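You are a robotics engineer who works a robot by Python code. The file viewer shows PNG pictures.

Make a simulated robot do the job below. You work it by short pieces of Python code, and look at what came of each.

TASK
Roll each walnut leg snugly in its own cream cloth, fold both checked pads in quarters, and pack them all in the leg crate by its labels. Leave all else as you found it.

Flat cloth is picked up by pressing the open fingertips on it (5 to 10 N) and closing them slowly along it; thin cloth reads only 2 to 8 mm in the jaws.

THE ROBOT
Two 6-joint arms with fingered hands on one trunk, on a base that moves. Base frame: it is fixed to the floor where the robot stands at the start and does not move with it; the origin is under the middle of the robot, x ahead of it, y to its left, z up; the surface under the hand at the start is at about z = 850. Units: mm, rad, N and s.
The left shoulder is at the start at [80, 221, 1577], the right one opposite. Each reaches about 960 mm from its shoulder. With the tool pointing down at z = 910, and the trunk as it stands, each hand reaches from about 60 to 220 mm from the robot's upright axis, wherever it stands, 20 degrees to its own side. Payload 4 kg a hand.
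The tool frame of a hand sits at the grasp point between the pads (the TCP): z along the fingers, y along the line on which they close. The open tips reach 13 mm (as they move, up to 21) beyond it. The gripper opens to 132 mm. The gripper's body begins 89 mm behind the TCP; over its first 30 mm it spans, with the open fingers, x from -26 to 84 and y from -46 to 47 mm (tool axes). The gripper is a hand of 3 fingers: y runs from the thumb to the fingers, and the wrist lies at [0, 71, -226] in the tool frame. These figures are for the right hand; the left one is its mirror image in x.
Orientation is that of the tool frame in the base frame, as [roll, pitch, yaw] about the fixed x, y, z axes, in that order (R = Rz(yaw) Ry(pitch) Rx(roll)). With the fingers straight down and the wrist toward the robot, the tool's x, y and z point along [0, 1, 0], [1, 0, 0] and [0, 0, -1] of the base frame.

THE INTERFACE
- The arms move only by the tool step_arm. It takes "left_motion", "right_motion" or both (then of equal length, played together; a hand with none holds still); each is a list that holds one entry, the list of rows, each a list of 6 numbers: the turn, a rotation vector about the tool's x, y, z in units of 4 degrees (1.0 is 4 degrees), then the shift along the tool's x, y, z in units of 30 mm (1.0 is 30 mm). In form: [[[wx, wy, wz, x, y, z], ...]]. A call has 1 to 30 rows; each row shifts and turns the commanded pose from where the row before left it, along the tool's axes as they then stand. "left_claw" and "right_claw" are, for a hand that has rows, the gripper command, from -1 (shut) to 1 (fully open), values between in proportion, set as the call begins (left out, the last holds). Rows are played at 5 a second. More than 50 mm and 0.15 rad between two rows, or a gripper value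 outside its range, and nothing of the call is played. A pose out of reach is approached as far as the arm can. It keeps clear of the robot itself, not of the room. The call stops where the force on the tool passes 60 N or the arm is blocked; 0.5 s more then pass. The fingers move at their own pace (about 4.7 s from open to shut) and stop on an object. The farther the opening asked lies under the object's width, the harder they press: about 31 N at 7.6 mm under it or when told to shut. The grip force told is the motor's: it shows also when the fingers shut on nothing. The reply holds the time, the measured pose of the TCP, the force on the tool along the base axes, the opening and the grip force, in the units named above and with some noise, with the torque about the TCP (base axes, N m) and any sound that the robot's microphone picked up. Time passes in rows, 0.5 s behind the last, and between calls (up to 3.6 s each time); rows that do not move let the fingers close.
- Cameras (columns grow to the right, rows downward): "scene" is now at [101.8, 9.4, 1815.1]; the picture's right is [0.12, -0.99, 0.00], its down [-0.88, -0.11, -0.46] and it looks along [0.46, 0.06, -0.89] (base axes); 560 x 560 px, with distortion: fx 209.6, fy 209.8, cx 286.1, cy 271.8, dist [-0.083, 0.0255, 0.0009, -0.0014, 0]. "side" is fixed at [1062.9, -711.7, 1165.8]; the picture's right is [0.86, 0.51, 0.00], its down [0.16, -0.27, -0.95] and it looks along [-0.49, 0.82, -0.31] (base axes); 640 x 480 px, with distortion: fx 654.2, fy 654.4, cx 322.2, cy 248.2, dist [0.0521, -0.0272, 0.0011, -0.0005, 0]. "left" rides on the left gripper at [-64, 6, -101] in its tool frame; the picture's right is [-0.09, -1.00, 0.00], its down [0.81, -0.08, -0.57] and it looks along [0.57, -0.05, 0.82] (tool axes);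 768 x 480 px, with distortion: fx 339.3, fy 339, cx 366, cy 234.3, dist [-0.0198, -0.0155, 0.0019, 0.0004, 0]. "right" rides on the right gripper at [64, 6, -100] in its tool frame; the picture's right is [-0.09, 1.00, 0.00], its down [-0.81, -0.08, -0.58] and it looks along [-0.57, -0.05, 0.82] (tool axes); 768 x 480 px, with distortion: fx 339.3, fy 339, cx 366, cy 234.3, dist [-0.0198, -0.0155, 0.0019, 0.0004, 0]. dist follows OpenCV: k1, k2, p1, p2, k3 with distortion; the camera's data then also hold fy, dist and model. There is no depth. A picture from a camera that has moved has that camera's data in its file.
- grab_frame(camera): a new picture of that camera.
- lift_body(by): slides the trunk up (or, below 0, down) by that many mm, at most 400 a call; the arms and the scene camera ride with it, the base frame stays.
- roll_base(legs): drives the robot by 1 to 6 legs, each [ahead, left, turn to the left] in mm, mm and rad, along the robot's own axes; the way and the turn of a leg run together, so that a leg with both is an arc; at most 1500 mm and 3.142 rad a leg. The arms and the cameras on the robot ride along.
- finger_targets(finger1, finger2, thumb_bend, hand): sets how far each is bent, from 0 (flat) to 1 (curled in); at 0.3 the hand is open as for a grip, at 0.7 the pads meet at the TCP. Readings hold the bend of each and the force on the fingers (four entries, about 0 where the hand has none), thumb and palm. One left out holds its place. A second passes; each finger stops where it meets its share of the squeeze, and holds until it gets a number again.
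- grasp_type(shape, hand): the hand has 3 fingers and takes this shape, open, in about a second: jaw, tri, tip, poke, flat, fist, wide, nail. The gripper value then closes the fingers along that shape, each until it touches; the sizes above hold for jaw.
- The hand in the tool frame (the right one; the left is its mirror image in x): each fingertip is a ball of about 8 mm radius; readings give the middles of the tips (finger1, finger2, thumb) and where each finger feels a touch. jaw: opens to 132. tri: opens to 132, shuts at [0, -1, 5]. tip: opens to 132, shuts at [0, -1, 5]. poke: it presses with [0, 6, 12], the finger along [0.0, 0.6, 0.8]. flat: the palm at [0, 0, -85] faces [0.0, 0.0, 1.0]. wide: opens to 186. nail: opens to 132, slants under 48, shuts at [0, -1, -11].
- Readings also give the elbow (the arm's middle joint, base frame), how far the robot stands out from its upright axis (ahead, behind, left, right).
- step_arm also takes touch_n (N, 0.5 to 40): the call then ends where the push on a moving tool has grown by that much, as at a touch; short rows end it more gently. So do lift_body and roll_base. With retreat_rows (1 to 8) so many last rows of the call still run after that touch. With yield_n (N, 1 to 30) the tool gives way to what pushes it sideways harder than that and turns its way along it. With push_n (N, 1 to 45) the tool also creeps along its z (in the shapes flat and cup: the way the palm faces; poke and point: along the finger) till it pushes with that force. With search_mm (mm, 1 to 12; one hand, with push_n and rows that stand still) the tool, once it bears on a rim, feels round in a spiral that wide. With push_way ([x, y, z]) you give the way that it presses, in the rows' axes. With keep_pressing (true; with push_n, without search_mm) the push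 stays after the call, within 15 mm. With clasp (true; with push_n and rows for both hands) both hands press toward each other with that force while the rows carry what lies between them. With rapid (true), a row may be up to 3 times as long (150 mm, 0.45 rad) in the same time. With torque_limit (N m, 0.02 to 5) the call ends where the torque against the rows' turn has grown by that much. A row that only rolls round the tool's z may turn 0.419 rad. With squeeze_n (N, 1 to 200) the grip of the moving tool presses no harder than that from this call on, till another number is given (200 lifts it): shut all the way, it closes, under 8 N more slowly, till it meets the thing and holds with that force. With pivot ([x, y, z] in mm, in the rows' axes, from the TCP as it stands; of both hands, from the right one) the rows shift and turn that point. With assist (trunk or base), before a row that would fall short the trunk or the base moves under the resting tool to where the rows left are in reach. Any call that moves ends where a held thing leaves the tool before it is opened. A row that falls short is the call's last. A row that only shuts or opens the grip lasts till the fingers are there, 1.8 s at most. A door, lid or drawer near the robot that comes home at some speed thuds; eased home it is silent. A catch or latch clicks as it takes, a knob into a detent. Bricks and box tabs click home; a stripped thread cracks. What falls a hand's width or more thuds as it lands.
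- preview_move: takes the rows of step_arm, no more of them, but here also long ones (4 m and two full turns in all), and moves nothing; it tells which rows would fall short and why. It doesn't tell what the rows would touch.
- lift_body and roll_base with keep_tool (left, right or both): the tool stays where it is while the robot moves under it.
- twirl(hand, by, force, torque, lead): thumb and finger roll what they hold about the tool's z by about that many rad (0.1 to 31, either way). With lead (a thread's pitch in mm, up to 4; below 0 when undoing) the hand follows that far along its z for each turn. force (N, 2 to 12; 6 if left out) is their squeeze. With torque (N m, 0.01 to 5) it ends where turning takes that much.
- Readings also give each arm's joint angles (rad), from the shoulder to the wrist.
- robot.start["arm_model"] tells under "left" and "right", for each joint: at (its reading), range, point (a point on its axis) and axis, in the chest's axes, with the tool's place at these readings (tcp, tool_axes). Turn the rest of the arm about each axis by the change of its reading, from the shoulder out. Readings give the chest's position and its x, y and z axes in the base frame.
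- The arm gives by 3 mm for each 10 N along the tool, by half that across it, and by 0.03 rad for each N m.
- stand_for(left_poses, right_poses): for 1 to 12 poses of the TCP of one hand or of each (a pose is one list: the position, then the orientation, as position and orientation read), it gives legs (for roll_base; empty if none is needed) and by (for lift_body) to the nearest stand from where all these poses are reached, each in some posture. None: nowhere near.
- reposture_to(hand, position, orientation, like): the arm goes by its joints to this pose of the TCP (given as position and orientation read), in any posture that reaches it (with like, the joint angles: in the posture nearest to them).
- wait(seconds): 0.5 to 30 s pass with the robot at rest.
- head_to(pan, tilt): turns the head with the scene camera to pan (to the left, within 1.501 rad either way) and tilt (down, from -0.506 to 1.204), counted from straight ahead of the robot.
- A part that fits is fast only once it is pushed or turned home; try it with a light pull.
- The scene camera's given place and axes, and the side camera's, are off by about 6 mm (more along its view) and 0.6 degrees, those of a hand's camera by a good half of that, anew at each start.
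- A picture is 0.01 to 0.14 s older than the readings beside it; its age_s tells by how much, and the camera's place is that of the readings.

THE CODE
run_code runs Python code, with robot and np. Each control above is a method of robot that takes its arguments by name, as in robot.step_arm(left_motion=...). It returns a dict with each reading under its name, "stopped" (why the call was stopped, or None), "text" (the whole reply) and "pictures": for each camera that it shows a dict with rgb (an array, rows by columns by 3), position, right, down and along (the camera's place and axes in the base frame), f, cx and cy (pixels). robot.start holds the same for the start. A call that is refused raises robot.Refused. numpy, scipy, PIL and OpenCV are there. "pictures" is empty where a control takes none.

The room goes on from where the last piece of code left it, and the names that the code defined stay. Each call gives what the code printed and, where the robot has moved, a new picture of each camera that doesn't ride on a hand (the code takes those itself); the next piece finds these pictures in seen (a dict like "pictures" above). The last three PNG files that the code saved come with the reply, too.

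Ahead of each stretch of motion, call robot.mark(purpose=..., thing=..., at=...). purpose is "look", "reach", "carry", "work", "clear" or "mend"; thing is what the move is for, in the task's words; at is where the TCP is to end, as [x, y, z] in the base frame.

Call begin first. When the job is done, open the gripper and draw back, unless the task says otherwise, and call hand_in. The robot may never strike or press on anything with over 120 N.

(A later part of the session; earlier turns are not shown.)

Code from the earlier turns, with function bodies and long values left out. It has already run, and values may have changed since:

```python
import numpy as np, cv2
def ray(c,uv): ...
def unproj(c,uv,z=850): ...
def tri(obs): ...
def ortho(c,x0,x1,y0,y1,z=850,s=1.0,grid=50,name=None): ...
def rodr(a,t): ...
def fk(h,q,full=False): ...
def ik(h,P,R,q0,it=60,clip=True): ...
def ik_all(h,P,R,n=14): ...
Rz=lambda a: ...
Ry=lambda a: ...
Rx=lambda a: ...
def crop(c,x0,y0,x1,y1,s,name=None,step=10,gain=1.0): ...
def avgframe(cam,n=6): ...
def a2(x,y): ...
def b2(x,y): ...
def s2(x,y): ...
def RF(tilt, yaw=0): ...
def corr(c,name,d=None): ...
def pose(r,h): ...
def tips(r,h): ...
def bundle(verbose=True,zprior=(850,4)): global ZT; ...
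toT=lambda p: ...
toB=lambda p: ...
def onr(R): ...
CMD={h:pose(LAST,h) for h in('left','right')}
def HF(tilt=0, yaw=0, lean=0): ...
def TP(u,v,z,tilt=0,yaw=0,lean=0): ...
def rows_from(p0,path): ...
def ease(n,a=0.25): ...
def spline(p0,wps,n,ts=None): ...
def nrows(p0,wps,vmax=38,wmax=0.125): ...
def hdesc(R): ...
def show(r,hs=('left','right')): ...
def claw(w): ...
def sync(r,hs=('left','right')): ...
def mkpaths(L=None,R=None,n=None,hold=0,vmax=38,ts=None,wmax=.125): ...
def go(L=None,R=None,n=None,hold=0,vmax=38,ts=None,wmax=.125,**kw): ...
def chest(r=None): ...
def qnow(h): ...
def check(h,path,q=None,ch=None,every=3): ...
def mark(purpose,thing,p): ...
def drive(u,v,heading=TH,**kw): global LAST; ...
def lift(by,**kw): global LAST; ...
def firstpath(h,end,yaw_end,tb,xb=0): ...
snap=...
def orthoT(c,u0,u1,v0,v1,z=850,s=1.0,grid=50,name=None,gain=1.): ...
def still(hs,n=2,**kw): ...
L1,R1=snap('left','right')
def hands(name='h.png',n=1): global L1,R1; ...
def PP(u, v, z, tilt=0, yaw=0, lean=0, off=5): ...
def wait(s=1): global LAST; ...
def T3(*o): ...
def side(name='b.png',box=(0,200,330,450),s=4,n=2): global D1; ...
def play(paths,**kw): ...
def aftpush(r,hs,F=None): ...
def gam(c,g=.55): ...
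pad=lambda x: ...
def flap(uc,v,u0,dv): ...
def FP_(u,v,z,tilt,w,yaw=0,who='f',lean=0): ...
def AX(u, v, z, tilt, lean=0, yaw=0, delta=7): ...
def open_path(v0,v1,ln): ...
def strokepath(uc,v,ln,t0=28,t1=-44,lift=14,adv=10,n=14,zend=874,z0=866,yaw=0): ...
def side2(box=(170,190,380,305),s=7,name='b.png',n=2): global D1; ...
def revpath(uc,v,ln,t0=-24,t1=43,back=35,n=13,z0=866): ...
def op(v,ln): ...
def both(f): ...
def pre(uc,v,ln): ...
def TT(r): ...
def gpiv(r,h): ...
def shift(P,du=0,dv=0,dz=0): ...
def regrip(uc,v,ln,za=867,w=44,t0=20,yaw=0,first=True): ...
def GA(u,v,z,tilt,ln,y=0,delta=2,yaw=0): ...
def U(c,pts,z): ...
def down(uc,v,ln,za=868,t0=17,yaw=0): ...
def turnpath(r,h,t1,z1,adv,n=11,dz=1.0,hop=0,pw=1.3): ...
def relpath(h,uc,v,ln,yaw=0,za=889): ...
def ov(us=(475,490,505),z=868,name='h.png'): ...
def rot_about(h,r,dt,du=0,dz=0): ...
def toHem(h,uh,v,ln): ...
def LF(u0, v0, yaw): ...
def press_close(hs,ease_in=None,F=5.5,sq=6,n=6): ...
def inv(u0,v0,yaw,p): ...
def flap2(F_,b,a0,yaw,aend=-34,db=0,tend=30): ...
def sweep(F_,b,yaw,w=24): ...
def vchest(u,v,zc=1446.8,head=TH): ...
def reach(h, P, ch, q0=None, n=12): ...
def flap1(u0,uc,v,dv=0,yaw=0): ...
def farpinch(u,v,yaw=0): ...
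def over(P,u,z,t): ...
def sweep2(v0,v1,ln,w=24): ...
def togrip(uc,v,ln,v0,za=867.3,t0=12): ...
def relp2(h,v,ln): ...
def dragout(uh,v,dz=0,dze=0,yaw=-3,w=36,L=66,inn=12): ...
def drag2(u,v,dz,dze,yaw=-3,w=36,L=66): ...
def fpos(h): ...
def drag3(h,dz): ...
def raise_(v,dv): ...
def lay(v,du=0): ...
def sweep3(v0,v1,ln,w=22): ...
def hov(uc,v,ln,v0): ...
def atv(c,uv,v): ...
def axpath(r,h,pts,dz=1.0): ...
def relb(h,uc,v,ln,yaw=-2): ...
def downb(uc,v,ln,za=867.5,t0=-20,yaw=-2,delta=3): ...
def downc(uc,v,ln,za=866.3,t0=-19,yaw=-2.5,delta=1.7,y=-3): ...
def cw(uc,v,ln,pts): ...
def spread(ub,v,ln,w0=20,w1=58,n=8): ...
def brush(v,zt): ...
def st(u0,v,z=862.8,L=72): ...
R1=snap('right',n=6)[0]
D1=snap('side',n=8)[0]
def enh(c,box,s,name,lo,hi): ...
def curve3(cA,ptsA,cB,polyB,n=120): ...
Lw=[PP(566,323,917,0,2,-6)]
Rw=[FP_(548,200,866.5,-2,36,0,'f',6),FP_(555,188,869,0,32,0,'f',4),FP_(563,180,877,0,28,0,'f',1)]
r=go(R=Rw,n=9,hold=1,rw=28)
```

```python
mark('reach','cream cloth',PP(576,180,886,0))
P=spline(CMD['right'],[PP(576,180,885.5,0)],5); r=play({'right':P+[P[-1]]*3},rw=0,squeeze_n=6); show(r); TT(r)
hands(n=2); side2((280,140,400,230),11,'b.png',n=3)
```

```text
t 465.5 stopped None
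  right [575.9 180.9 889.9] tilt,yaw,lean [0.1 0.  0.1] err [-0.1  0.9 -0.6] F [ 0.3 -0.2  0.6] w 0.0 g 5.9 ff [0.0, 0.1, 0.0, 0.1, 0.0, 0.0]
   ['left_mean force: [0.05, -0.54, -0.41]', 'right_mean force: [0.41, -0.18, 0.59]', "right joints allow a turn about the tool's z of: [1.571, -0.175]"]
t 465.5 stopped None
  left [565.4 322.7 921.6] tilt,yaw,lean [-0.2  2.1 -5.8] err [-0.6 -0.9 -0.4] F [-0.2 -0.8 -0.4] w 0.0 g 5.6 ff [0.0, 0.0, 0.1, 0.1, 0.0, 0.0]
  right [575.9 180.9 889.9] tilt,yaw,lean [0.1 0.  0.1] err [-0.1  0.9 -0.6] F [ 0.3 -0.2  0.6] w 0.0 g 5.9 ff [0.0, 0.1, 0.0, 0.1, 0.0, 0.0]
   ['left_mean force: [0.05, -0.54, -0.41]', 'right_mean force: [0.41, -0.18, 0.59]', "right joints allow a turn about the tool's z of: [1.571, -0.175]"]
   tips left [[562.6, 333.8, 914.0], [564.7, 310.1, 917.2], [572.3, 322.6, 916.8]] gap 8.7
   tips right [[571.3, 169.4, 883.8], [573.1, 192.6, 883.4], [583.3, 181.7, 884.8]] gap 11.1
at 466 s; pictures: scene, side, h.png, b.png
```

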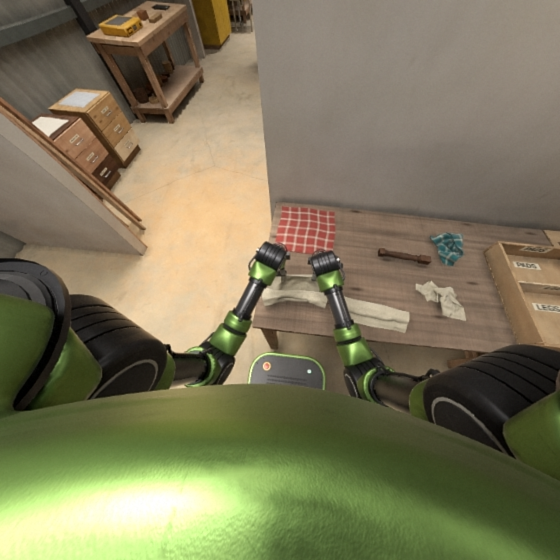

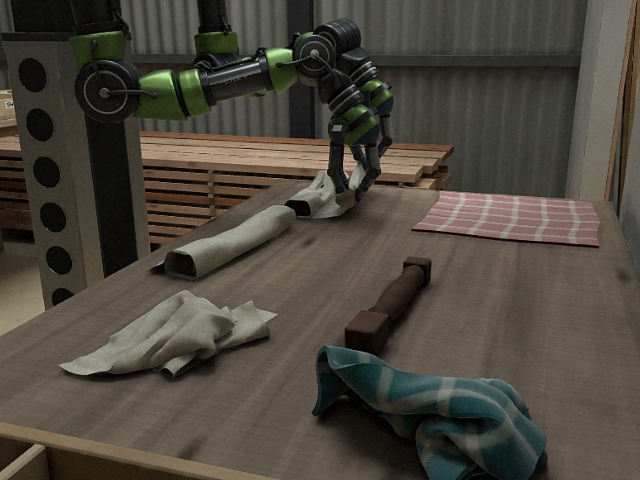

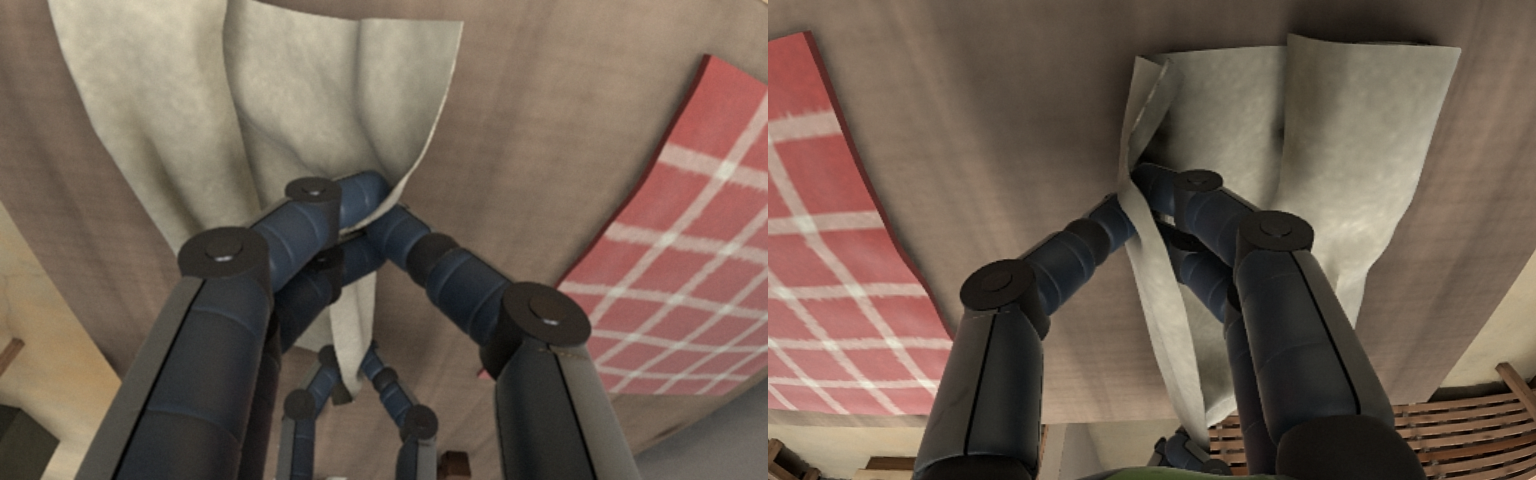

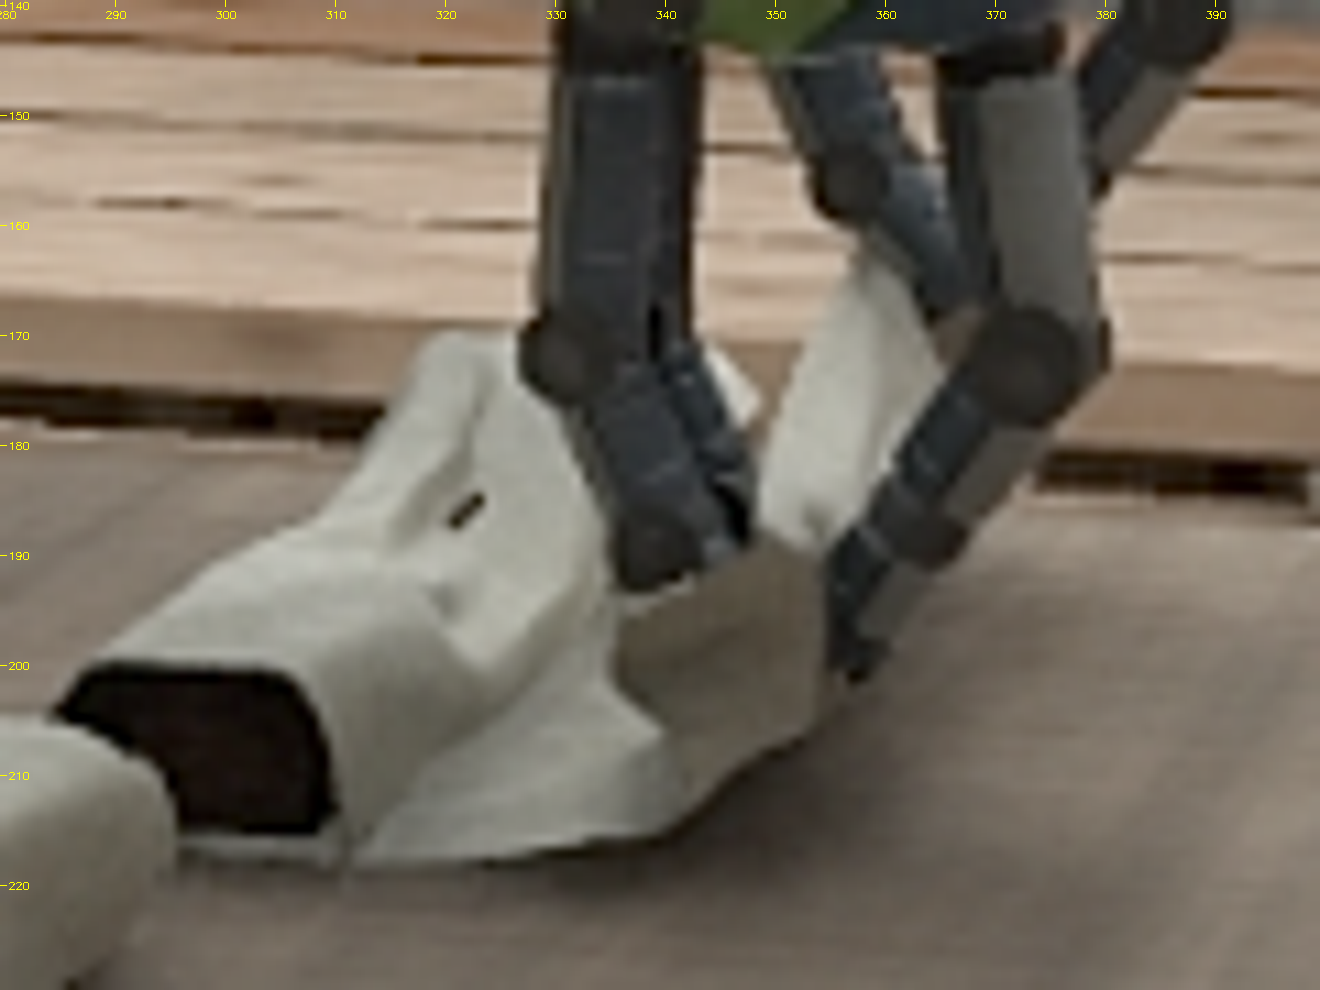

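```python
vL,vR=324,180.5
Lw=[PP(548,vL,932,1,1,-4),PP(520,vL,946,2,0,-3),PP(500,vL,954,3,0,-2),PP(496,vL,965,3,0,-2)]
Rw=[PP(560,vR,912,1),PP(530,vR,934,2),PP(508,vR,944,3),PP(503,vR,955,3)]
mark('work','cream cloth',Rw[-1])
r=go(L=Lw,R=Rw,n=15,hold=1); show(r); TT(r)
hands(n=2); side2((260,120,380,230),9,'b.png',n=3)
```

```text
t 469.3 stopped None
  left [495.2 322.9 969.7] tilt,yaw,lean [ 2.7  0.  -1.9] err [-0.6 -1.3 -0.3] F [ 0.4 -0.6 -1. ] w 0.0 g 6.5 ff [0.0, 0.1, 0.1, 0.0, 0.0, 0.0]
  right [502.2 180.9 959.4] tilt,yaw,lean [ 2.8  0.  -0. ] err [-0.5  0.4 -0.6] F [ 0.2 -0.7  0.2] w 0.0 g 6.1 ff [0.1, 0.0, 0.1, 0.1, 0.0, 0.0]
   ["left joints allow a turn about the tool's z of: [0.175, -1.047]", "right joints allow a turn about the tool's z of: [1.047, -0.175]"]
t 469.3 stopped None
  left [495.2 322.9 969.7] tilt,yaw,lean [ 2.7  0.  -1.9] err [-0.6 -1.3 -0.3] F [ 0.4 -0.6 -1. ] w 0.0 g 6.5 ff [0.0, 0.1, 0.1, 0.0, 0.0, 0.0]
  right [502.2 180.9 959.4] tilt,yaw,lean [ 2.8  0.  -0. ] err [-0.5  0.4 -0.6] F [ 0.2 -0.7  0.2] w 0.0 g 6.1 ff [0.1, 0.0, 0.1, 0.1, 0.0, 0.0]
   ["left joints allow a turn about the tool's z of: [0.175, -1.047]", "right joints allow a turn about the tool's z of: [1.047, -0.175]"]
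   tips left [[493.2, 334.6, 962.8], [494.3, 310.7, 964.5], [502.4, 322.9, 965.2]] gap 8.7
   tips right [[496.9, 168.6, 952.2], [499.8, 192.6, 952.8], [509.9, 181.7, 954.7]] gap 11.7
at 470 s; pictures: scene, side, h.png, b.png
```

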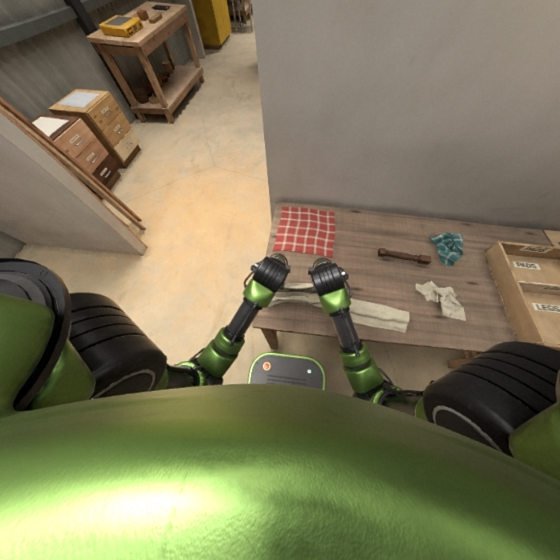

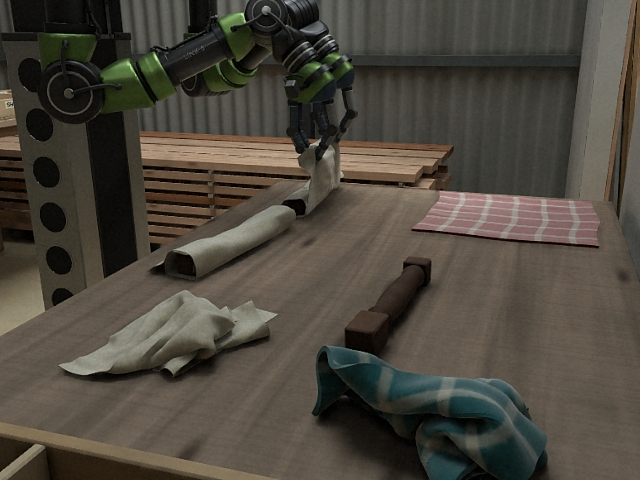

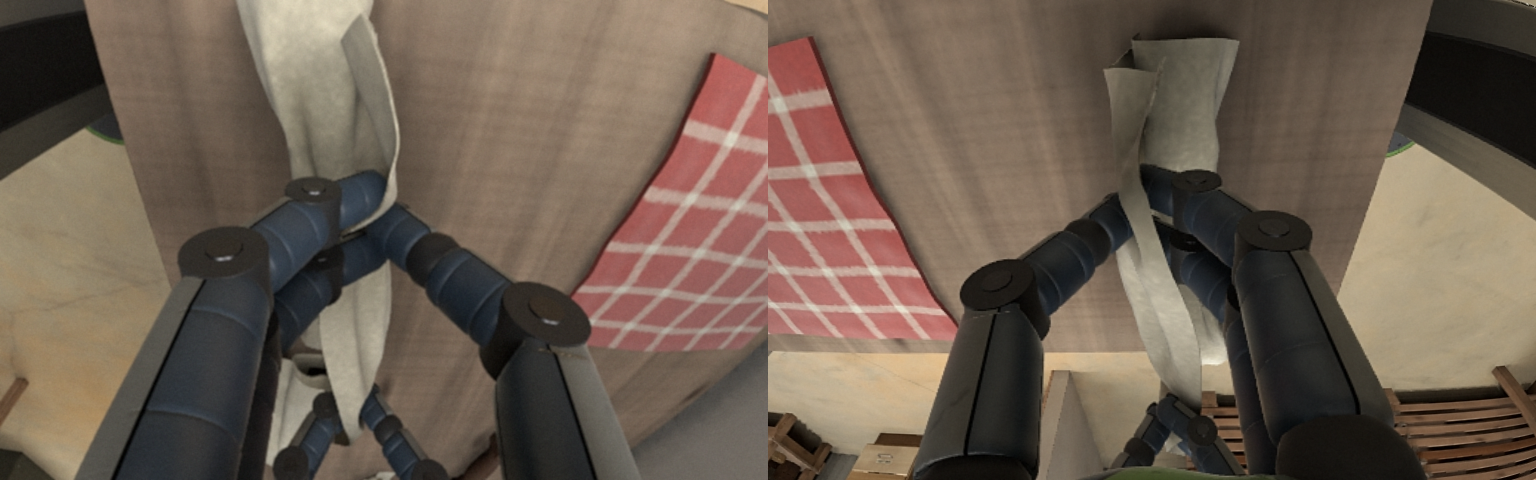

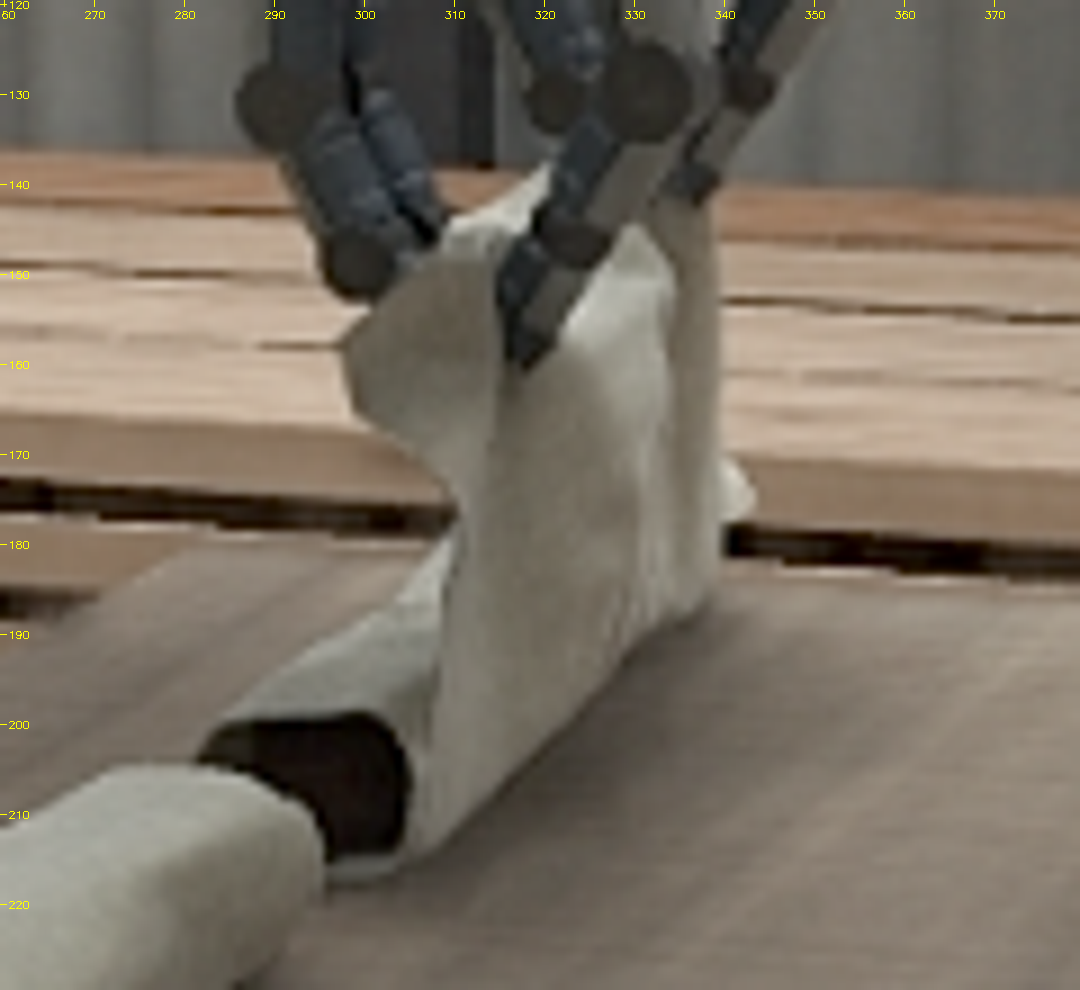

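```python
print('L',U(L1,[(238,5),(262,70),(285,130),(290,170),(375,5)],872))
print('R',U(R1,[(470,42),(448,130),(450,170),(366,42)],876))
print([atv(D1,p,141) for p in((288,200),(304,207),(296,215))])
crop(gam(L1,.8),200,0,460,260,4,'a.png')
```

```text
L [[432.3, 378.7, 872.0], [441.5, 350.8, 872.0], [452.1, 319.8, 872.0], [454.2, 294.8, 872.0], [496.2, 384.5, 872.0]]
R [[452.5, 133.9, 876.0], [461.5, 177.5, 876.0], [459.2, 202.2, 876.0], [503.5, 129.6, 876.0]]
[array([466.3, 141. , 878.3]), array([496.4, 141. , 867.5]), array([480.9, 141. , 851.6])]
at 470 s; pictures: a.png
```

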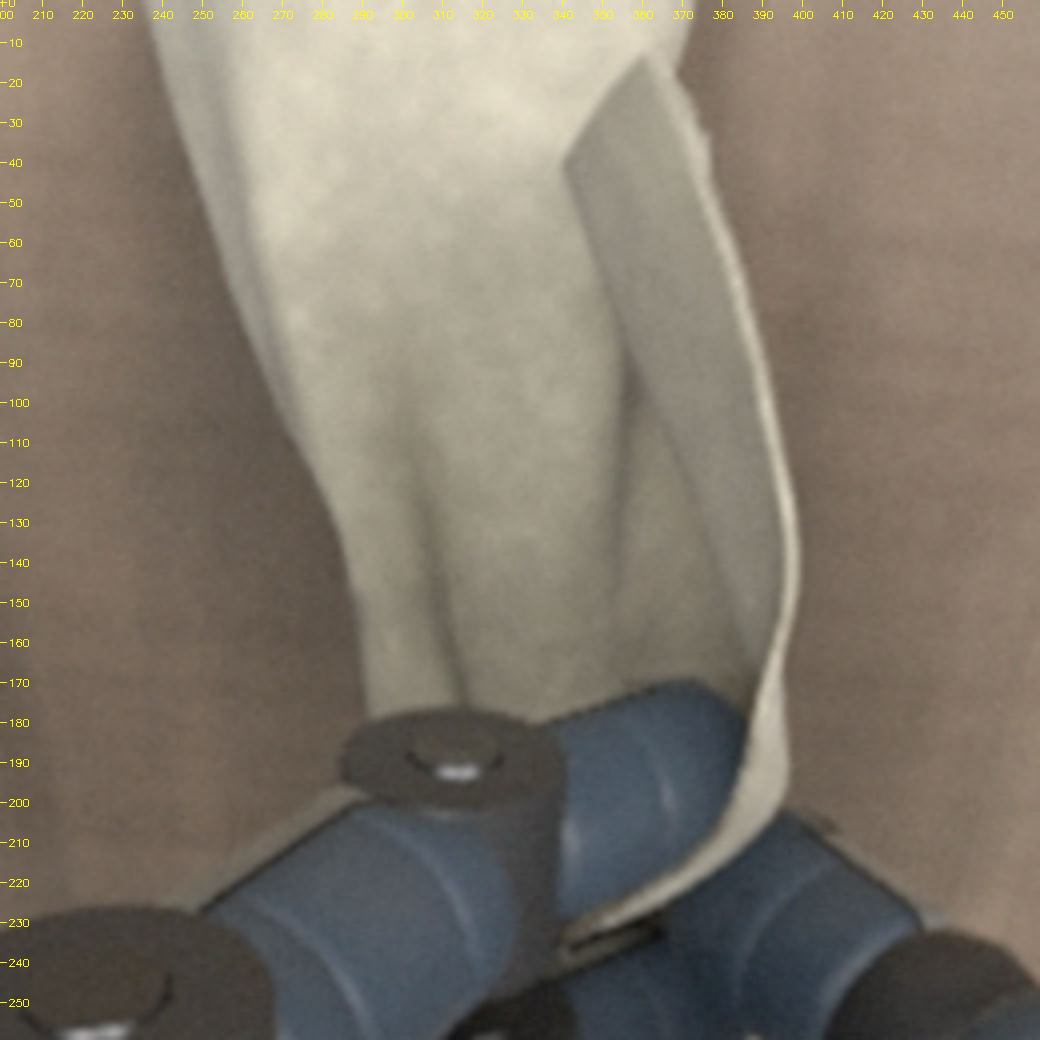

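```python
r=go(L=PP(492,vL-2,980,3,0,0),R=PP(501,vR,963,3),n=6,hold=1); show(r); TT(r)
hands(n=2); side2((260,120,380,230),9,'b.png',n=3)
print('L',U(L1,[(238,5),(262,70),(285,130),(290,170),(375,5)],872))
```

```text
t 471.5 stopped None
  left [491.  321.6 984.9] tilt,yaw,lean [ 2.8  0.1 -0. ] err [-0.8 -0.4 -0.1] F [-0.5 -0.2 -1.1] w 0.0 g 6.6 ff [0.0, 0.1, 0.0, 0.1, 0.0, 0.0]
  right [501.2 180.8 967. ] tilt,yaw,lean [ 2.8  0.  -0. ] err [ 0.5  0.3 -1. ] F [ 0.6 -0.5  0. ] w 0.0 g 6.2 ff [0.0, 0.0, 0.1, 0.1, 0.1, 0.0]
   ["left joints allow a turn about the tool's z of: [0.175, -1.047]", "right joints allow a turn about the tool's z of: [1.047, -0.175]"]
t 471.5 stopped None
  left [491.  321.6 984.9] tilt,yaw,lean [ 2.8  0.1 -0. ] err [-0.8 -0.4 -0.1] F [-0.5 -0.2 -1.1] w 0.0 g 6.6 ff [0.0, 0.1, 0.0, 0.1, 0.0, 0.0]
  right [501.2 180.8 967. ] tilt,yaw,lean [ 2.8  0.  -0. ] err [ 0.5  0.3 -1. ] F [ 0.6 -0.5  0. ] w 0.0 g 6.2 ff [0.0, 0.0, 0.1, 0.1, 0.1, 0.0]
   ["left joints allow a turn about the tool's z of: [0.175, -1.047]", "right joints allow a turn about the tool's z of: [1.047, -0.175]"]
   tips left [[489.0, 333.5, 978.4], [490.2, 309.6, 979.3], [498.2, 321.8, 980.4]] gap 8.7
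   tips right [[495.9, 168.5, 959.8], [498.7, 192.5, 960.4], [508.8, 181.6, 962.3]] gap 11.7
L [[423.4, 380.0, 872.0], [433.7, 349.8, 872.0], [445.4, 316.6, 872.0], [447.8, 290.1, 872.0], [493.1, 386.3, 872.0]]
at 472 s; pictures: scene, side, h.png, b.png
```

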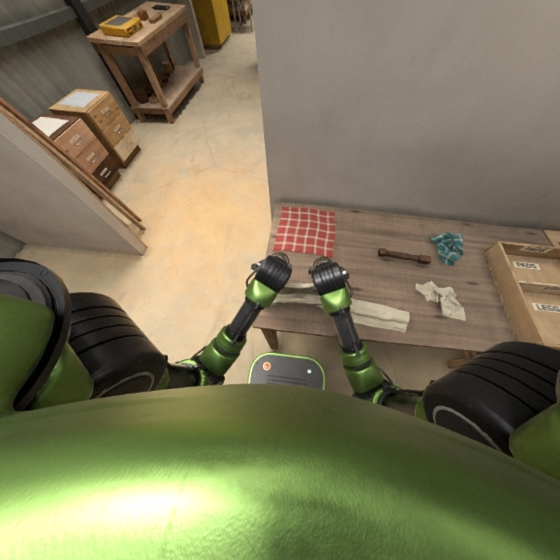

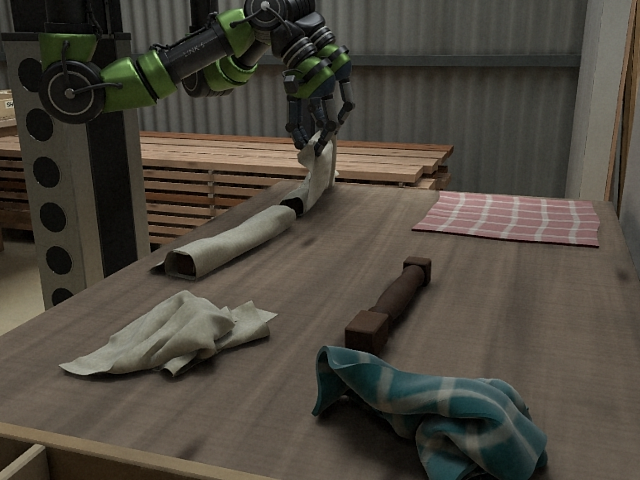

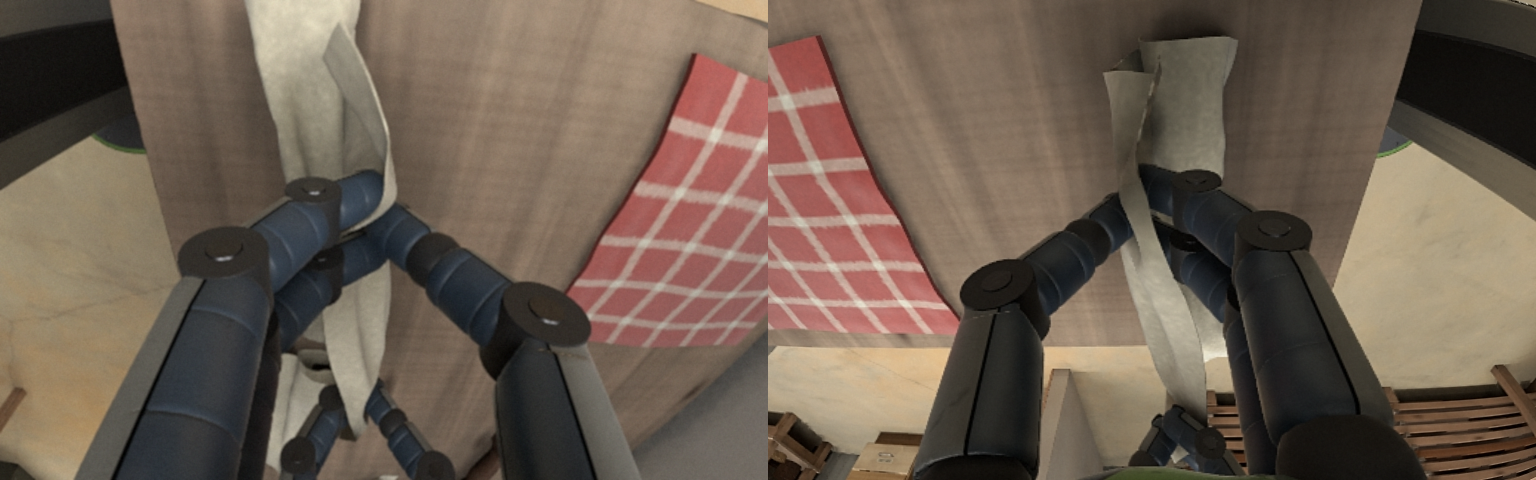

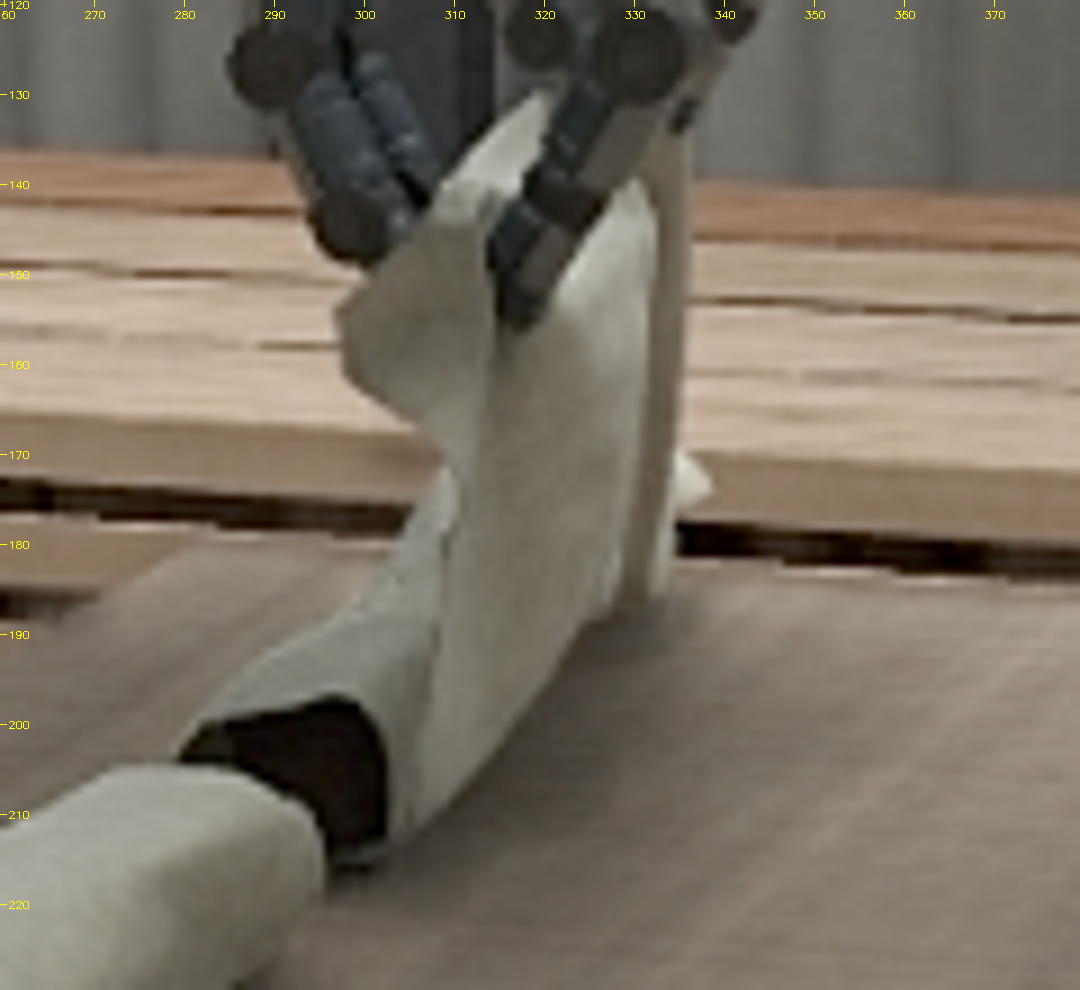

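```python
uR_,uL_=479,466
Rw=[PP(uR_+a,vR+1,z,t) for a,z,t in[(0,955,8),(-22,943,16),(-40,922,23),(-47,898,28),(-44,880,30),(-40,871,30)]]
Lw=[PP(uL_+a,vL-3.5,z,t,0,-2) for a,z,t in[(-2,971,8),(-31,956,16),(-52,930,23),(-61,902,28),(-58,880,30),(-53,869,30)]]
mark('work','cream cloth',Rw[-1])
r=go(L=Lw,R=Rw,n=17,hold=1,ts=[0,1,2,3,4,4.8,5.3]); show(r); TT(r)
hands(n=2); side2((230,150,370,230),10,'b.png',n=3)
```

```text
t 475.4 stopped None
  left [409.3 320.4 873.2] tilt,yaw,lean [29.6 -0.1 -1.8] err [-1.2 -0.2 -0.1] F [-0.1  0.4 -1.6] w 0.0 g 6.2 ff [0.1, 0.0, 0.0, 0.1, 0.1, 0.0]
  right [435.6 182.7 875.2] tilt,yaw,lean [29.9  0.1 -0.2] err [-0.9  1.2 -0.1] F [ 0.5 -1.2  1.9] w 0.0 g 5.7 ff [0.1, 0.0, 0.1, 0.0, 0.0, 0.1]
   ["left joints allow a turn about the tool's z of: [0.698, -1.745]", "right joints allow a turn about the tool's z of: [1.92, -0.524]"]
t 475.4 stopped None
  left [409.3 320.4 873.2] tilt,yaw,lean [29.6 -0.1 -1.8] err [-1.2 -0.2 -0.1] F [-0.1  0.4 -1.6] w 0.0 g 6.2 ff [0.1, 0.0, 0.0, 0.1, 0.1, 0.0]
  right [435.6 182.7 875.2] tilt,yaw,lean [29.9  0.1 -0.2] err [-0.9  1.2 -0.1] F [ 0.5 -1.2  1.9] w 0.0 g 5.7 ff [0.1, 0.0, 0.1, 0.0, 0.0, 0.1]
   ["left joints allow a turn about the tool's z of: [0.698, -1.745]", "right joints allow a turn about the tool's z of: [1.92, -0.524]"]
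   tips left [[410.5, 332.1, 866.1], [411.1, 308.2, 868.2], [417.2, 320.3, 871.6]] gap 7.8
   tips right [[434.1, 170.4, 866.4], [436.4, 194.4, 868.1], [444.5, 183.5, 874.5]] gap 11.7
at 476 s; pictures: scene, side, h.png, b.png
```

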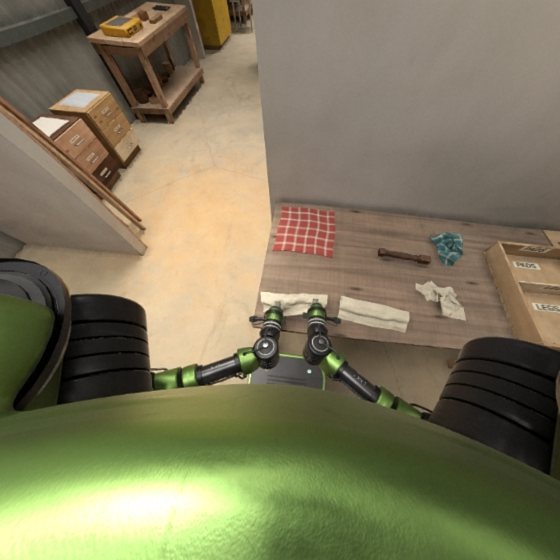

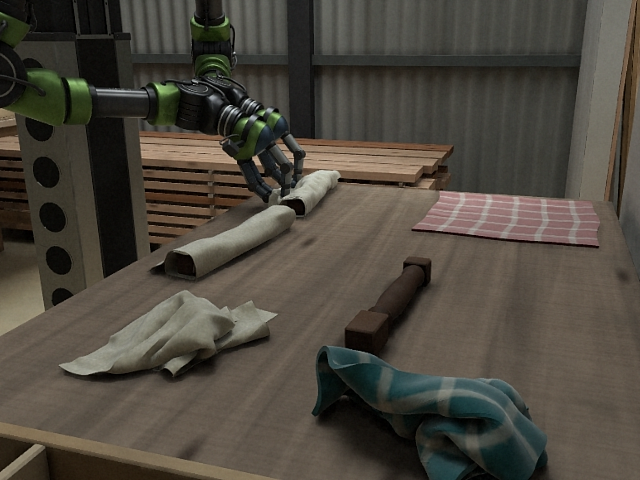

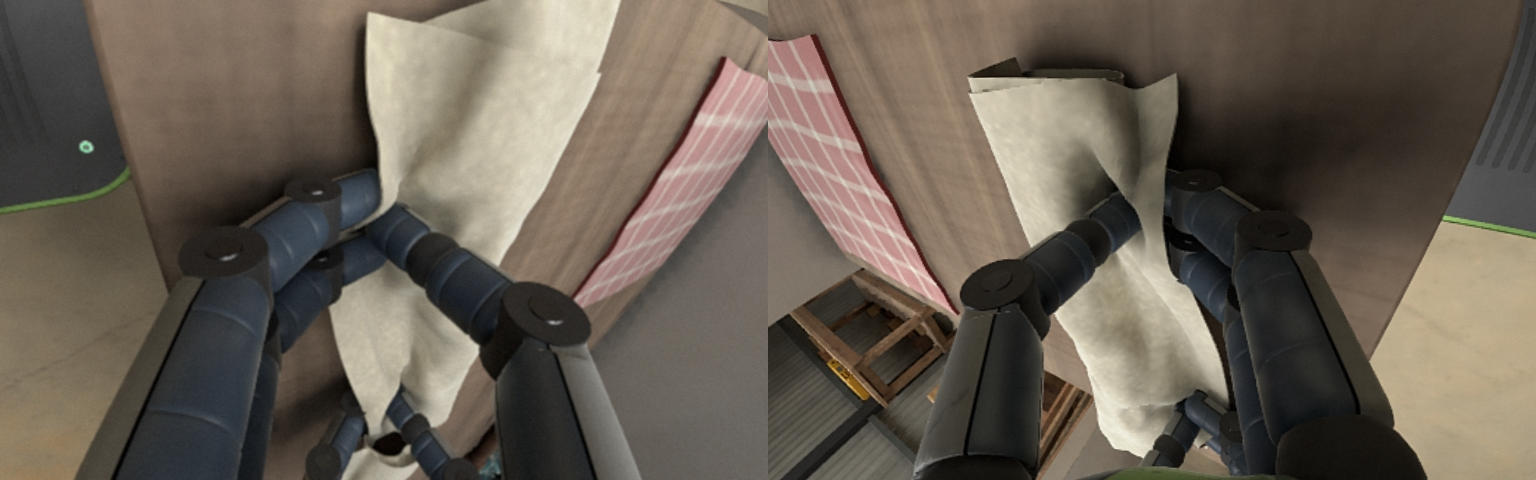

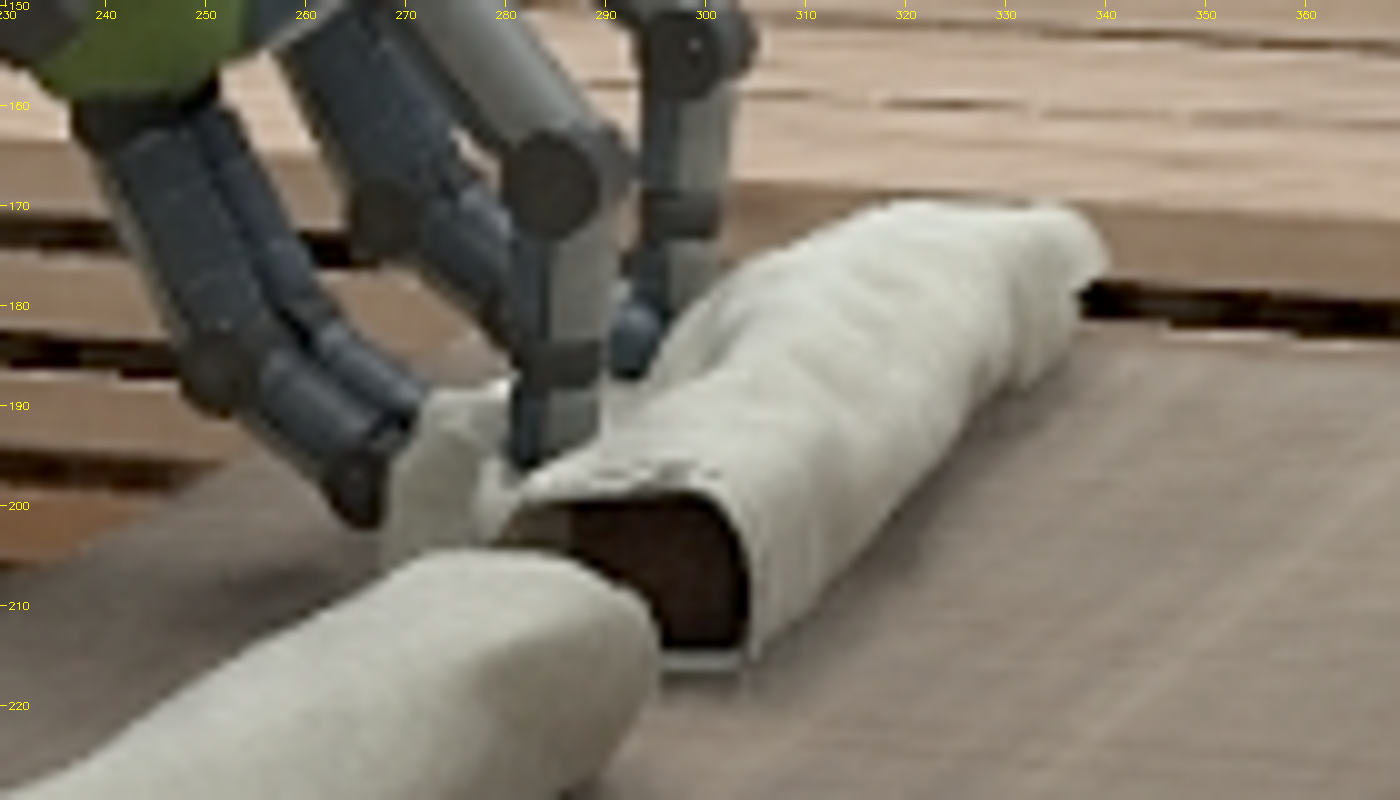

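```python
Rw=[FP_(444,183,874.5,27,20,0,'t'),FP_(434,183,871,18,20,0,'t'),FP_(418,183,869,10,20,0,'t'),FP_(404,183,880,6,20,0,'t'),FP_(400,180,925,2,20,0,'t')]
Lw=[FP_(417,320,873,27,20,0,'t',-2),FP_(408,320,870,17,20,0,'t',-2),FP_(398,321,871,9,20,0,'t',-2),FP_(391,323,884,6,20,0,'t',-2),FP_(392,330,925,2,20,0,'t',-2)]
mark('clear','cream cloth',Rw[-1])
r=go(L=Lw,R=Rw,n=15,ts=[0,4,6,8,10,14],lw=20,rw=20); show(r); TT(r)
hands(n=2); side2((230,150,370,230),10,'b.png',n=3)
```

```text
t 479.2 stopped None
  left [372.7 330.  929.1] tilt,yaw,lean [ 1.9 -0.1 -2. ] err [-1.1 -0.1  0.2] F [-0.  -0.6 -0.6] w 20.5 g 0.0 ff [0.1, 0.0, 0.0, 0.0, 0.0, 0.0]
  right [381.3 180.4 928.5] tilt,yaw,lean [ 2.  -0.  -0.2] err [-0.5  0.4 -0.4] F [ 1.3 -0.4  0.5] w 20.3 g 0.0 ff [0.1, 0.1, 0.0, 0.0, 0.1, 0.1]
   ["left joints allow a turn about the tool's z of: [0.524, -1.047]", "right joints allow a turn about the tool's z of: [1.047, -0.349]"]
t 479.2 stopped None
  left [372.7 330.  929.1] tilt,yaw,lean [ 1.9 -0.1 -2. ] err [-1.1 -0.1  0.2] F [-0.  -0.6 -0.6] w 20.5 g 0.0 ff [0.1, 0.0, 0.0, 0.0, 0.0, 0.0]
  right [381.3 180.4 928.5] tilt,yaw,lean [ 2.  -0.  -0.2] err [-0.5  0.4 -0.4] F [ 1.3 -0.4  0.5] w 20.3 g 0.0 ff [0.1, 0.1, 0.0, 0.0, 0.1, 0.1]
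   ["left joints allow a turn about the tool's z of: [0.524, -1.047]", "right joints allow a turn about the tool's z of: [1.047, -0.349]"]
   tips left [[354.0, 341.8, 921.8], [355.1, 317.6, 923.3], [392.3, 329.8, 925.8]] gap 37.9
   tips right [[363.7, 168.4, 922.4], [363.6, 192.8, 922.2], [400.5, 181.1, 924.6]] gap 36.9
at 479 s; pictures: scene, side, h.png, b.png
```

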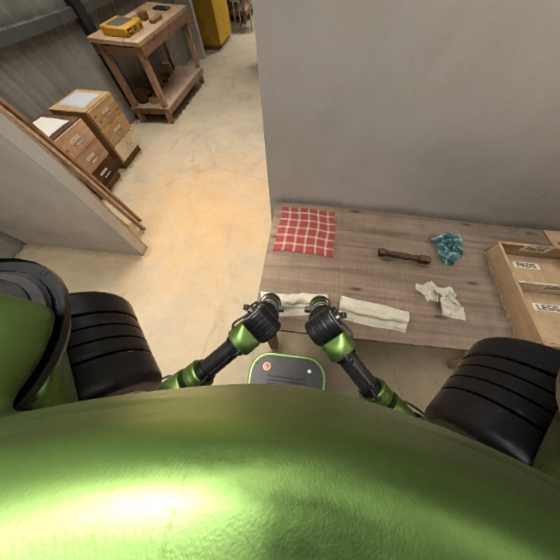

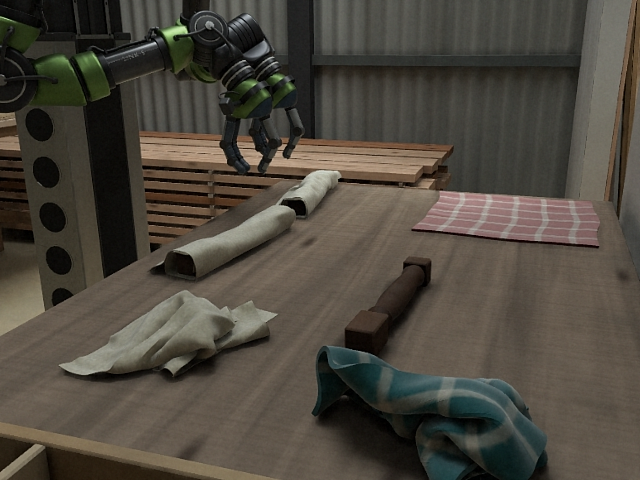

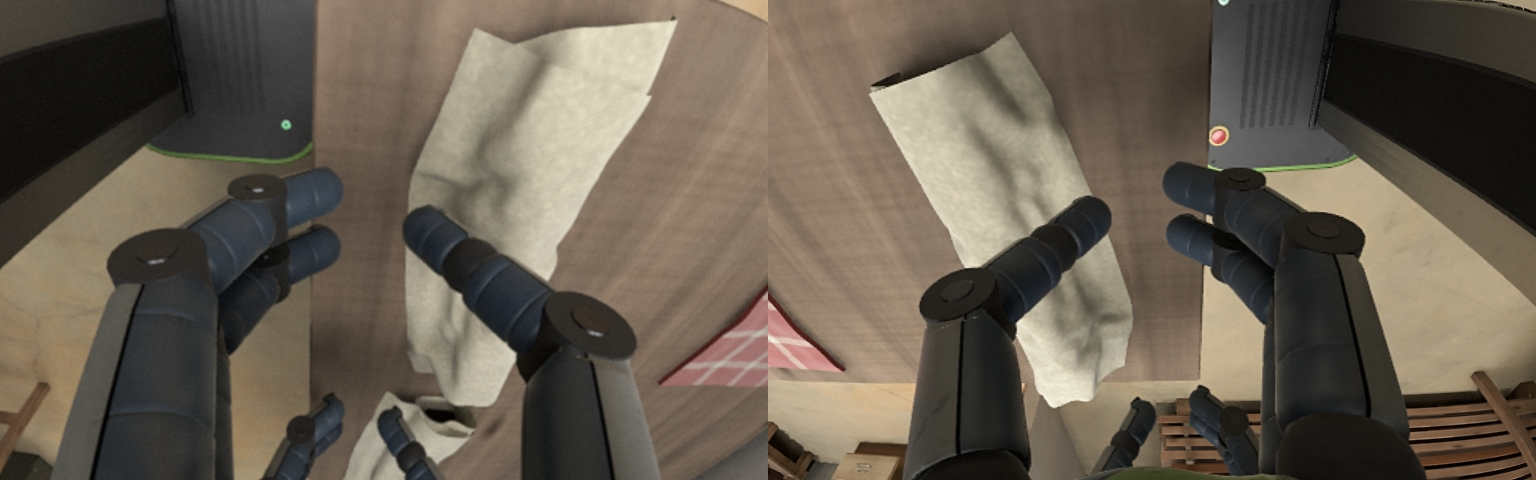

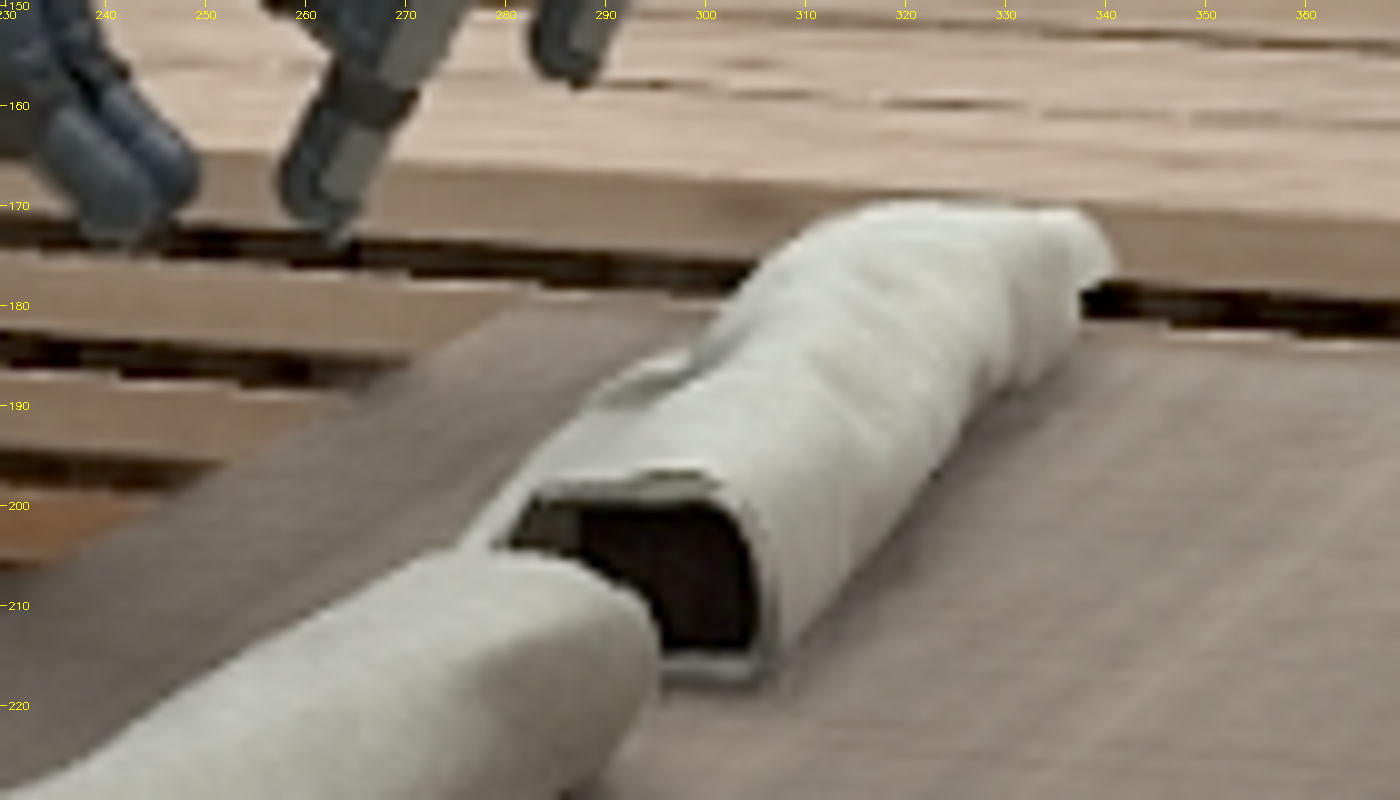

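```python
Lw=TP(440,375,1010,0,0,0); Rw=TP(440,140,1010,0,0,0)
mark('reach','third cream cloth',toB([440,-490,1010]))
r=go(L=Lw,R=Rw,n=7,lw=36,rw=36); show(r)
r=drive(80,-378); show(r)
S1=snap('scene',n=4)[0]; orthoT(S1,330,800,-660,-90,860,2,50,'o.png',1.0)
hands(n=2); side2((40,270,300,400),5.5,'b.png',n=4)
```

```text
t 481.1 stopped None
  left [ 438.8  374.5 1010. ] tilt,yaw,lean [-0.2  0.   0.1] err [-1.2 -0.5  0. ] F [-0.4 -0.4  0.1] w 35.6 g 0.0 ff [0.0, 0.0, 0.0, 0.0, 0.1, 0.0]
  right [ 439.8  140.7 1009.4] tilt,yaw,lean [-0.1  0.   0.2] err [-0.2  0.7 -0.6] F [ 0.8 -0.6  0.1] w 35.9 g 0.0 ff [0.0, 0.0, 0.0, 0.0, 0.1, 0.1]
   ["left joints allow a turn about the tool's z of: [0.175, -0.873]", "right joints allow a turn about the tool's z of: [0.873, -0.175]"]
t 481.1 stopped None
  left [ 438.8  374.5 1010. ] tilt,yaw,lean [-0.2  0.   0.1] err [-1.2 -0.5  0. ] F [-0.4 -0.4  0.1] w 35.6 g 0.0 ff [0.0, 0.0, 0.0, 0.0, 0.1, 0.0]
  right [ 439.8  140.7 1009.4] tilt,yaw,lean [-0.1  0.   0.2] err [-0.2  0.7 -0.6] F [ 0.8 -0.6  0.1] w 35.9 g 0.0 ff [0.0, 0.0, 0.0, 0.0, 0.1, 0.1]
   ["left joints allow a turn about the tool's z of: [0.175, -0.873]", "right joints allow a turn about the tool's z of: [0.873, -0.175]"]
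base [  77.09 -381.7 ] 0.222
t 484.6 stopped None
  left [ 438.4 -264.5 1010.2] tilt,yaw,lean [-0.2  0.   0.3] err [0. 0. 0.] F [-0.8 -0.6  0.1] w 35.6 g 0.0 ff [0.0, 0.1, 0.0, 0.0, 0.0, 0.1]
  right [ 439.7 -498.3 1009.2] tilt,yaw,lean [-0.2  0.   0.2] err [0. 0. 0.] F [ 0.2 -0.9  0.7] w 35.9 g 0.2 ff [0.1, 0.0, 0.0, 0.1, 0.1, 0.0]
t 484.6 stopped None
  left [ 438.4 -264.5 1010.2] tilt,yaw,lean [-0.2  0.   0.3] err [0. 0. 0.] F [-0.8 -0.6  0.1] w 35.6 g 0.0 ff [0.0, 0.1, 0.0, 0.0, 0.0, 0.1]
  right [ 439.7 -498.3 1009.2] tilt,yaw,lean [-0.2  0.   0.2] err [0. 0. 0.] F [ 0.2 -0.9  0.7] w 35.9 g 0.2 ff [0.1, 0.0, 0.0, 0.1, 0.1, 0.0]
at 485 s; pictures: scene, side, o.png, h.png, b.png
```

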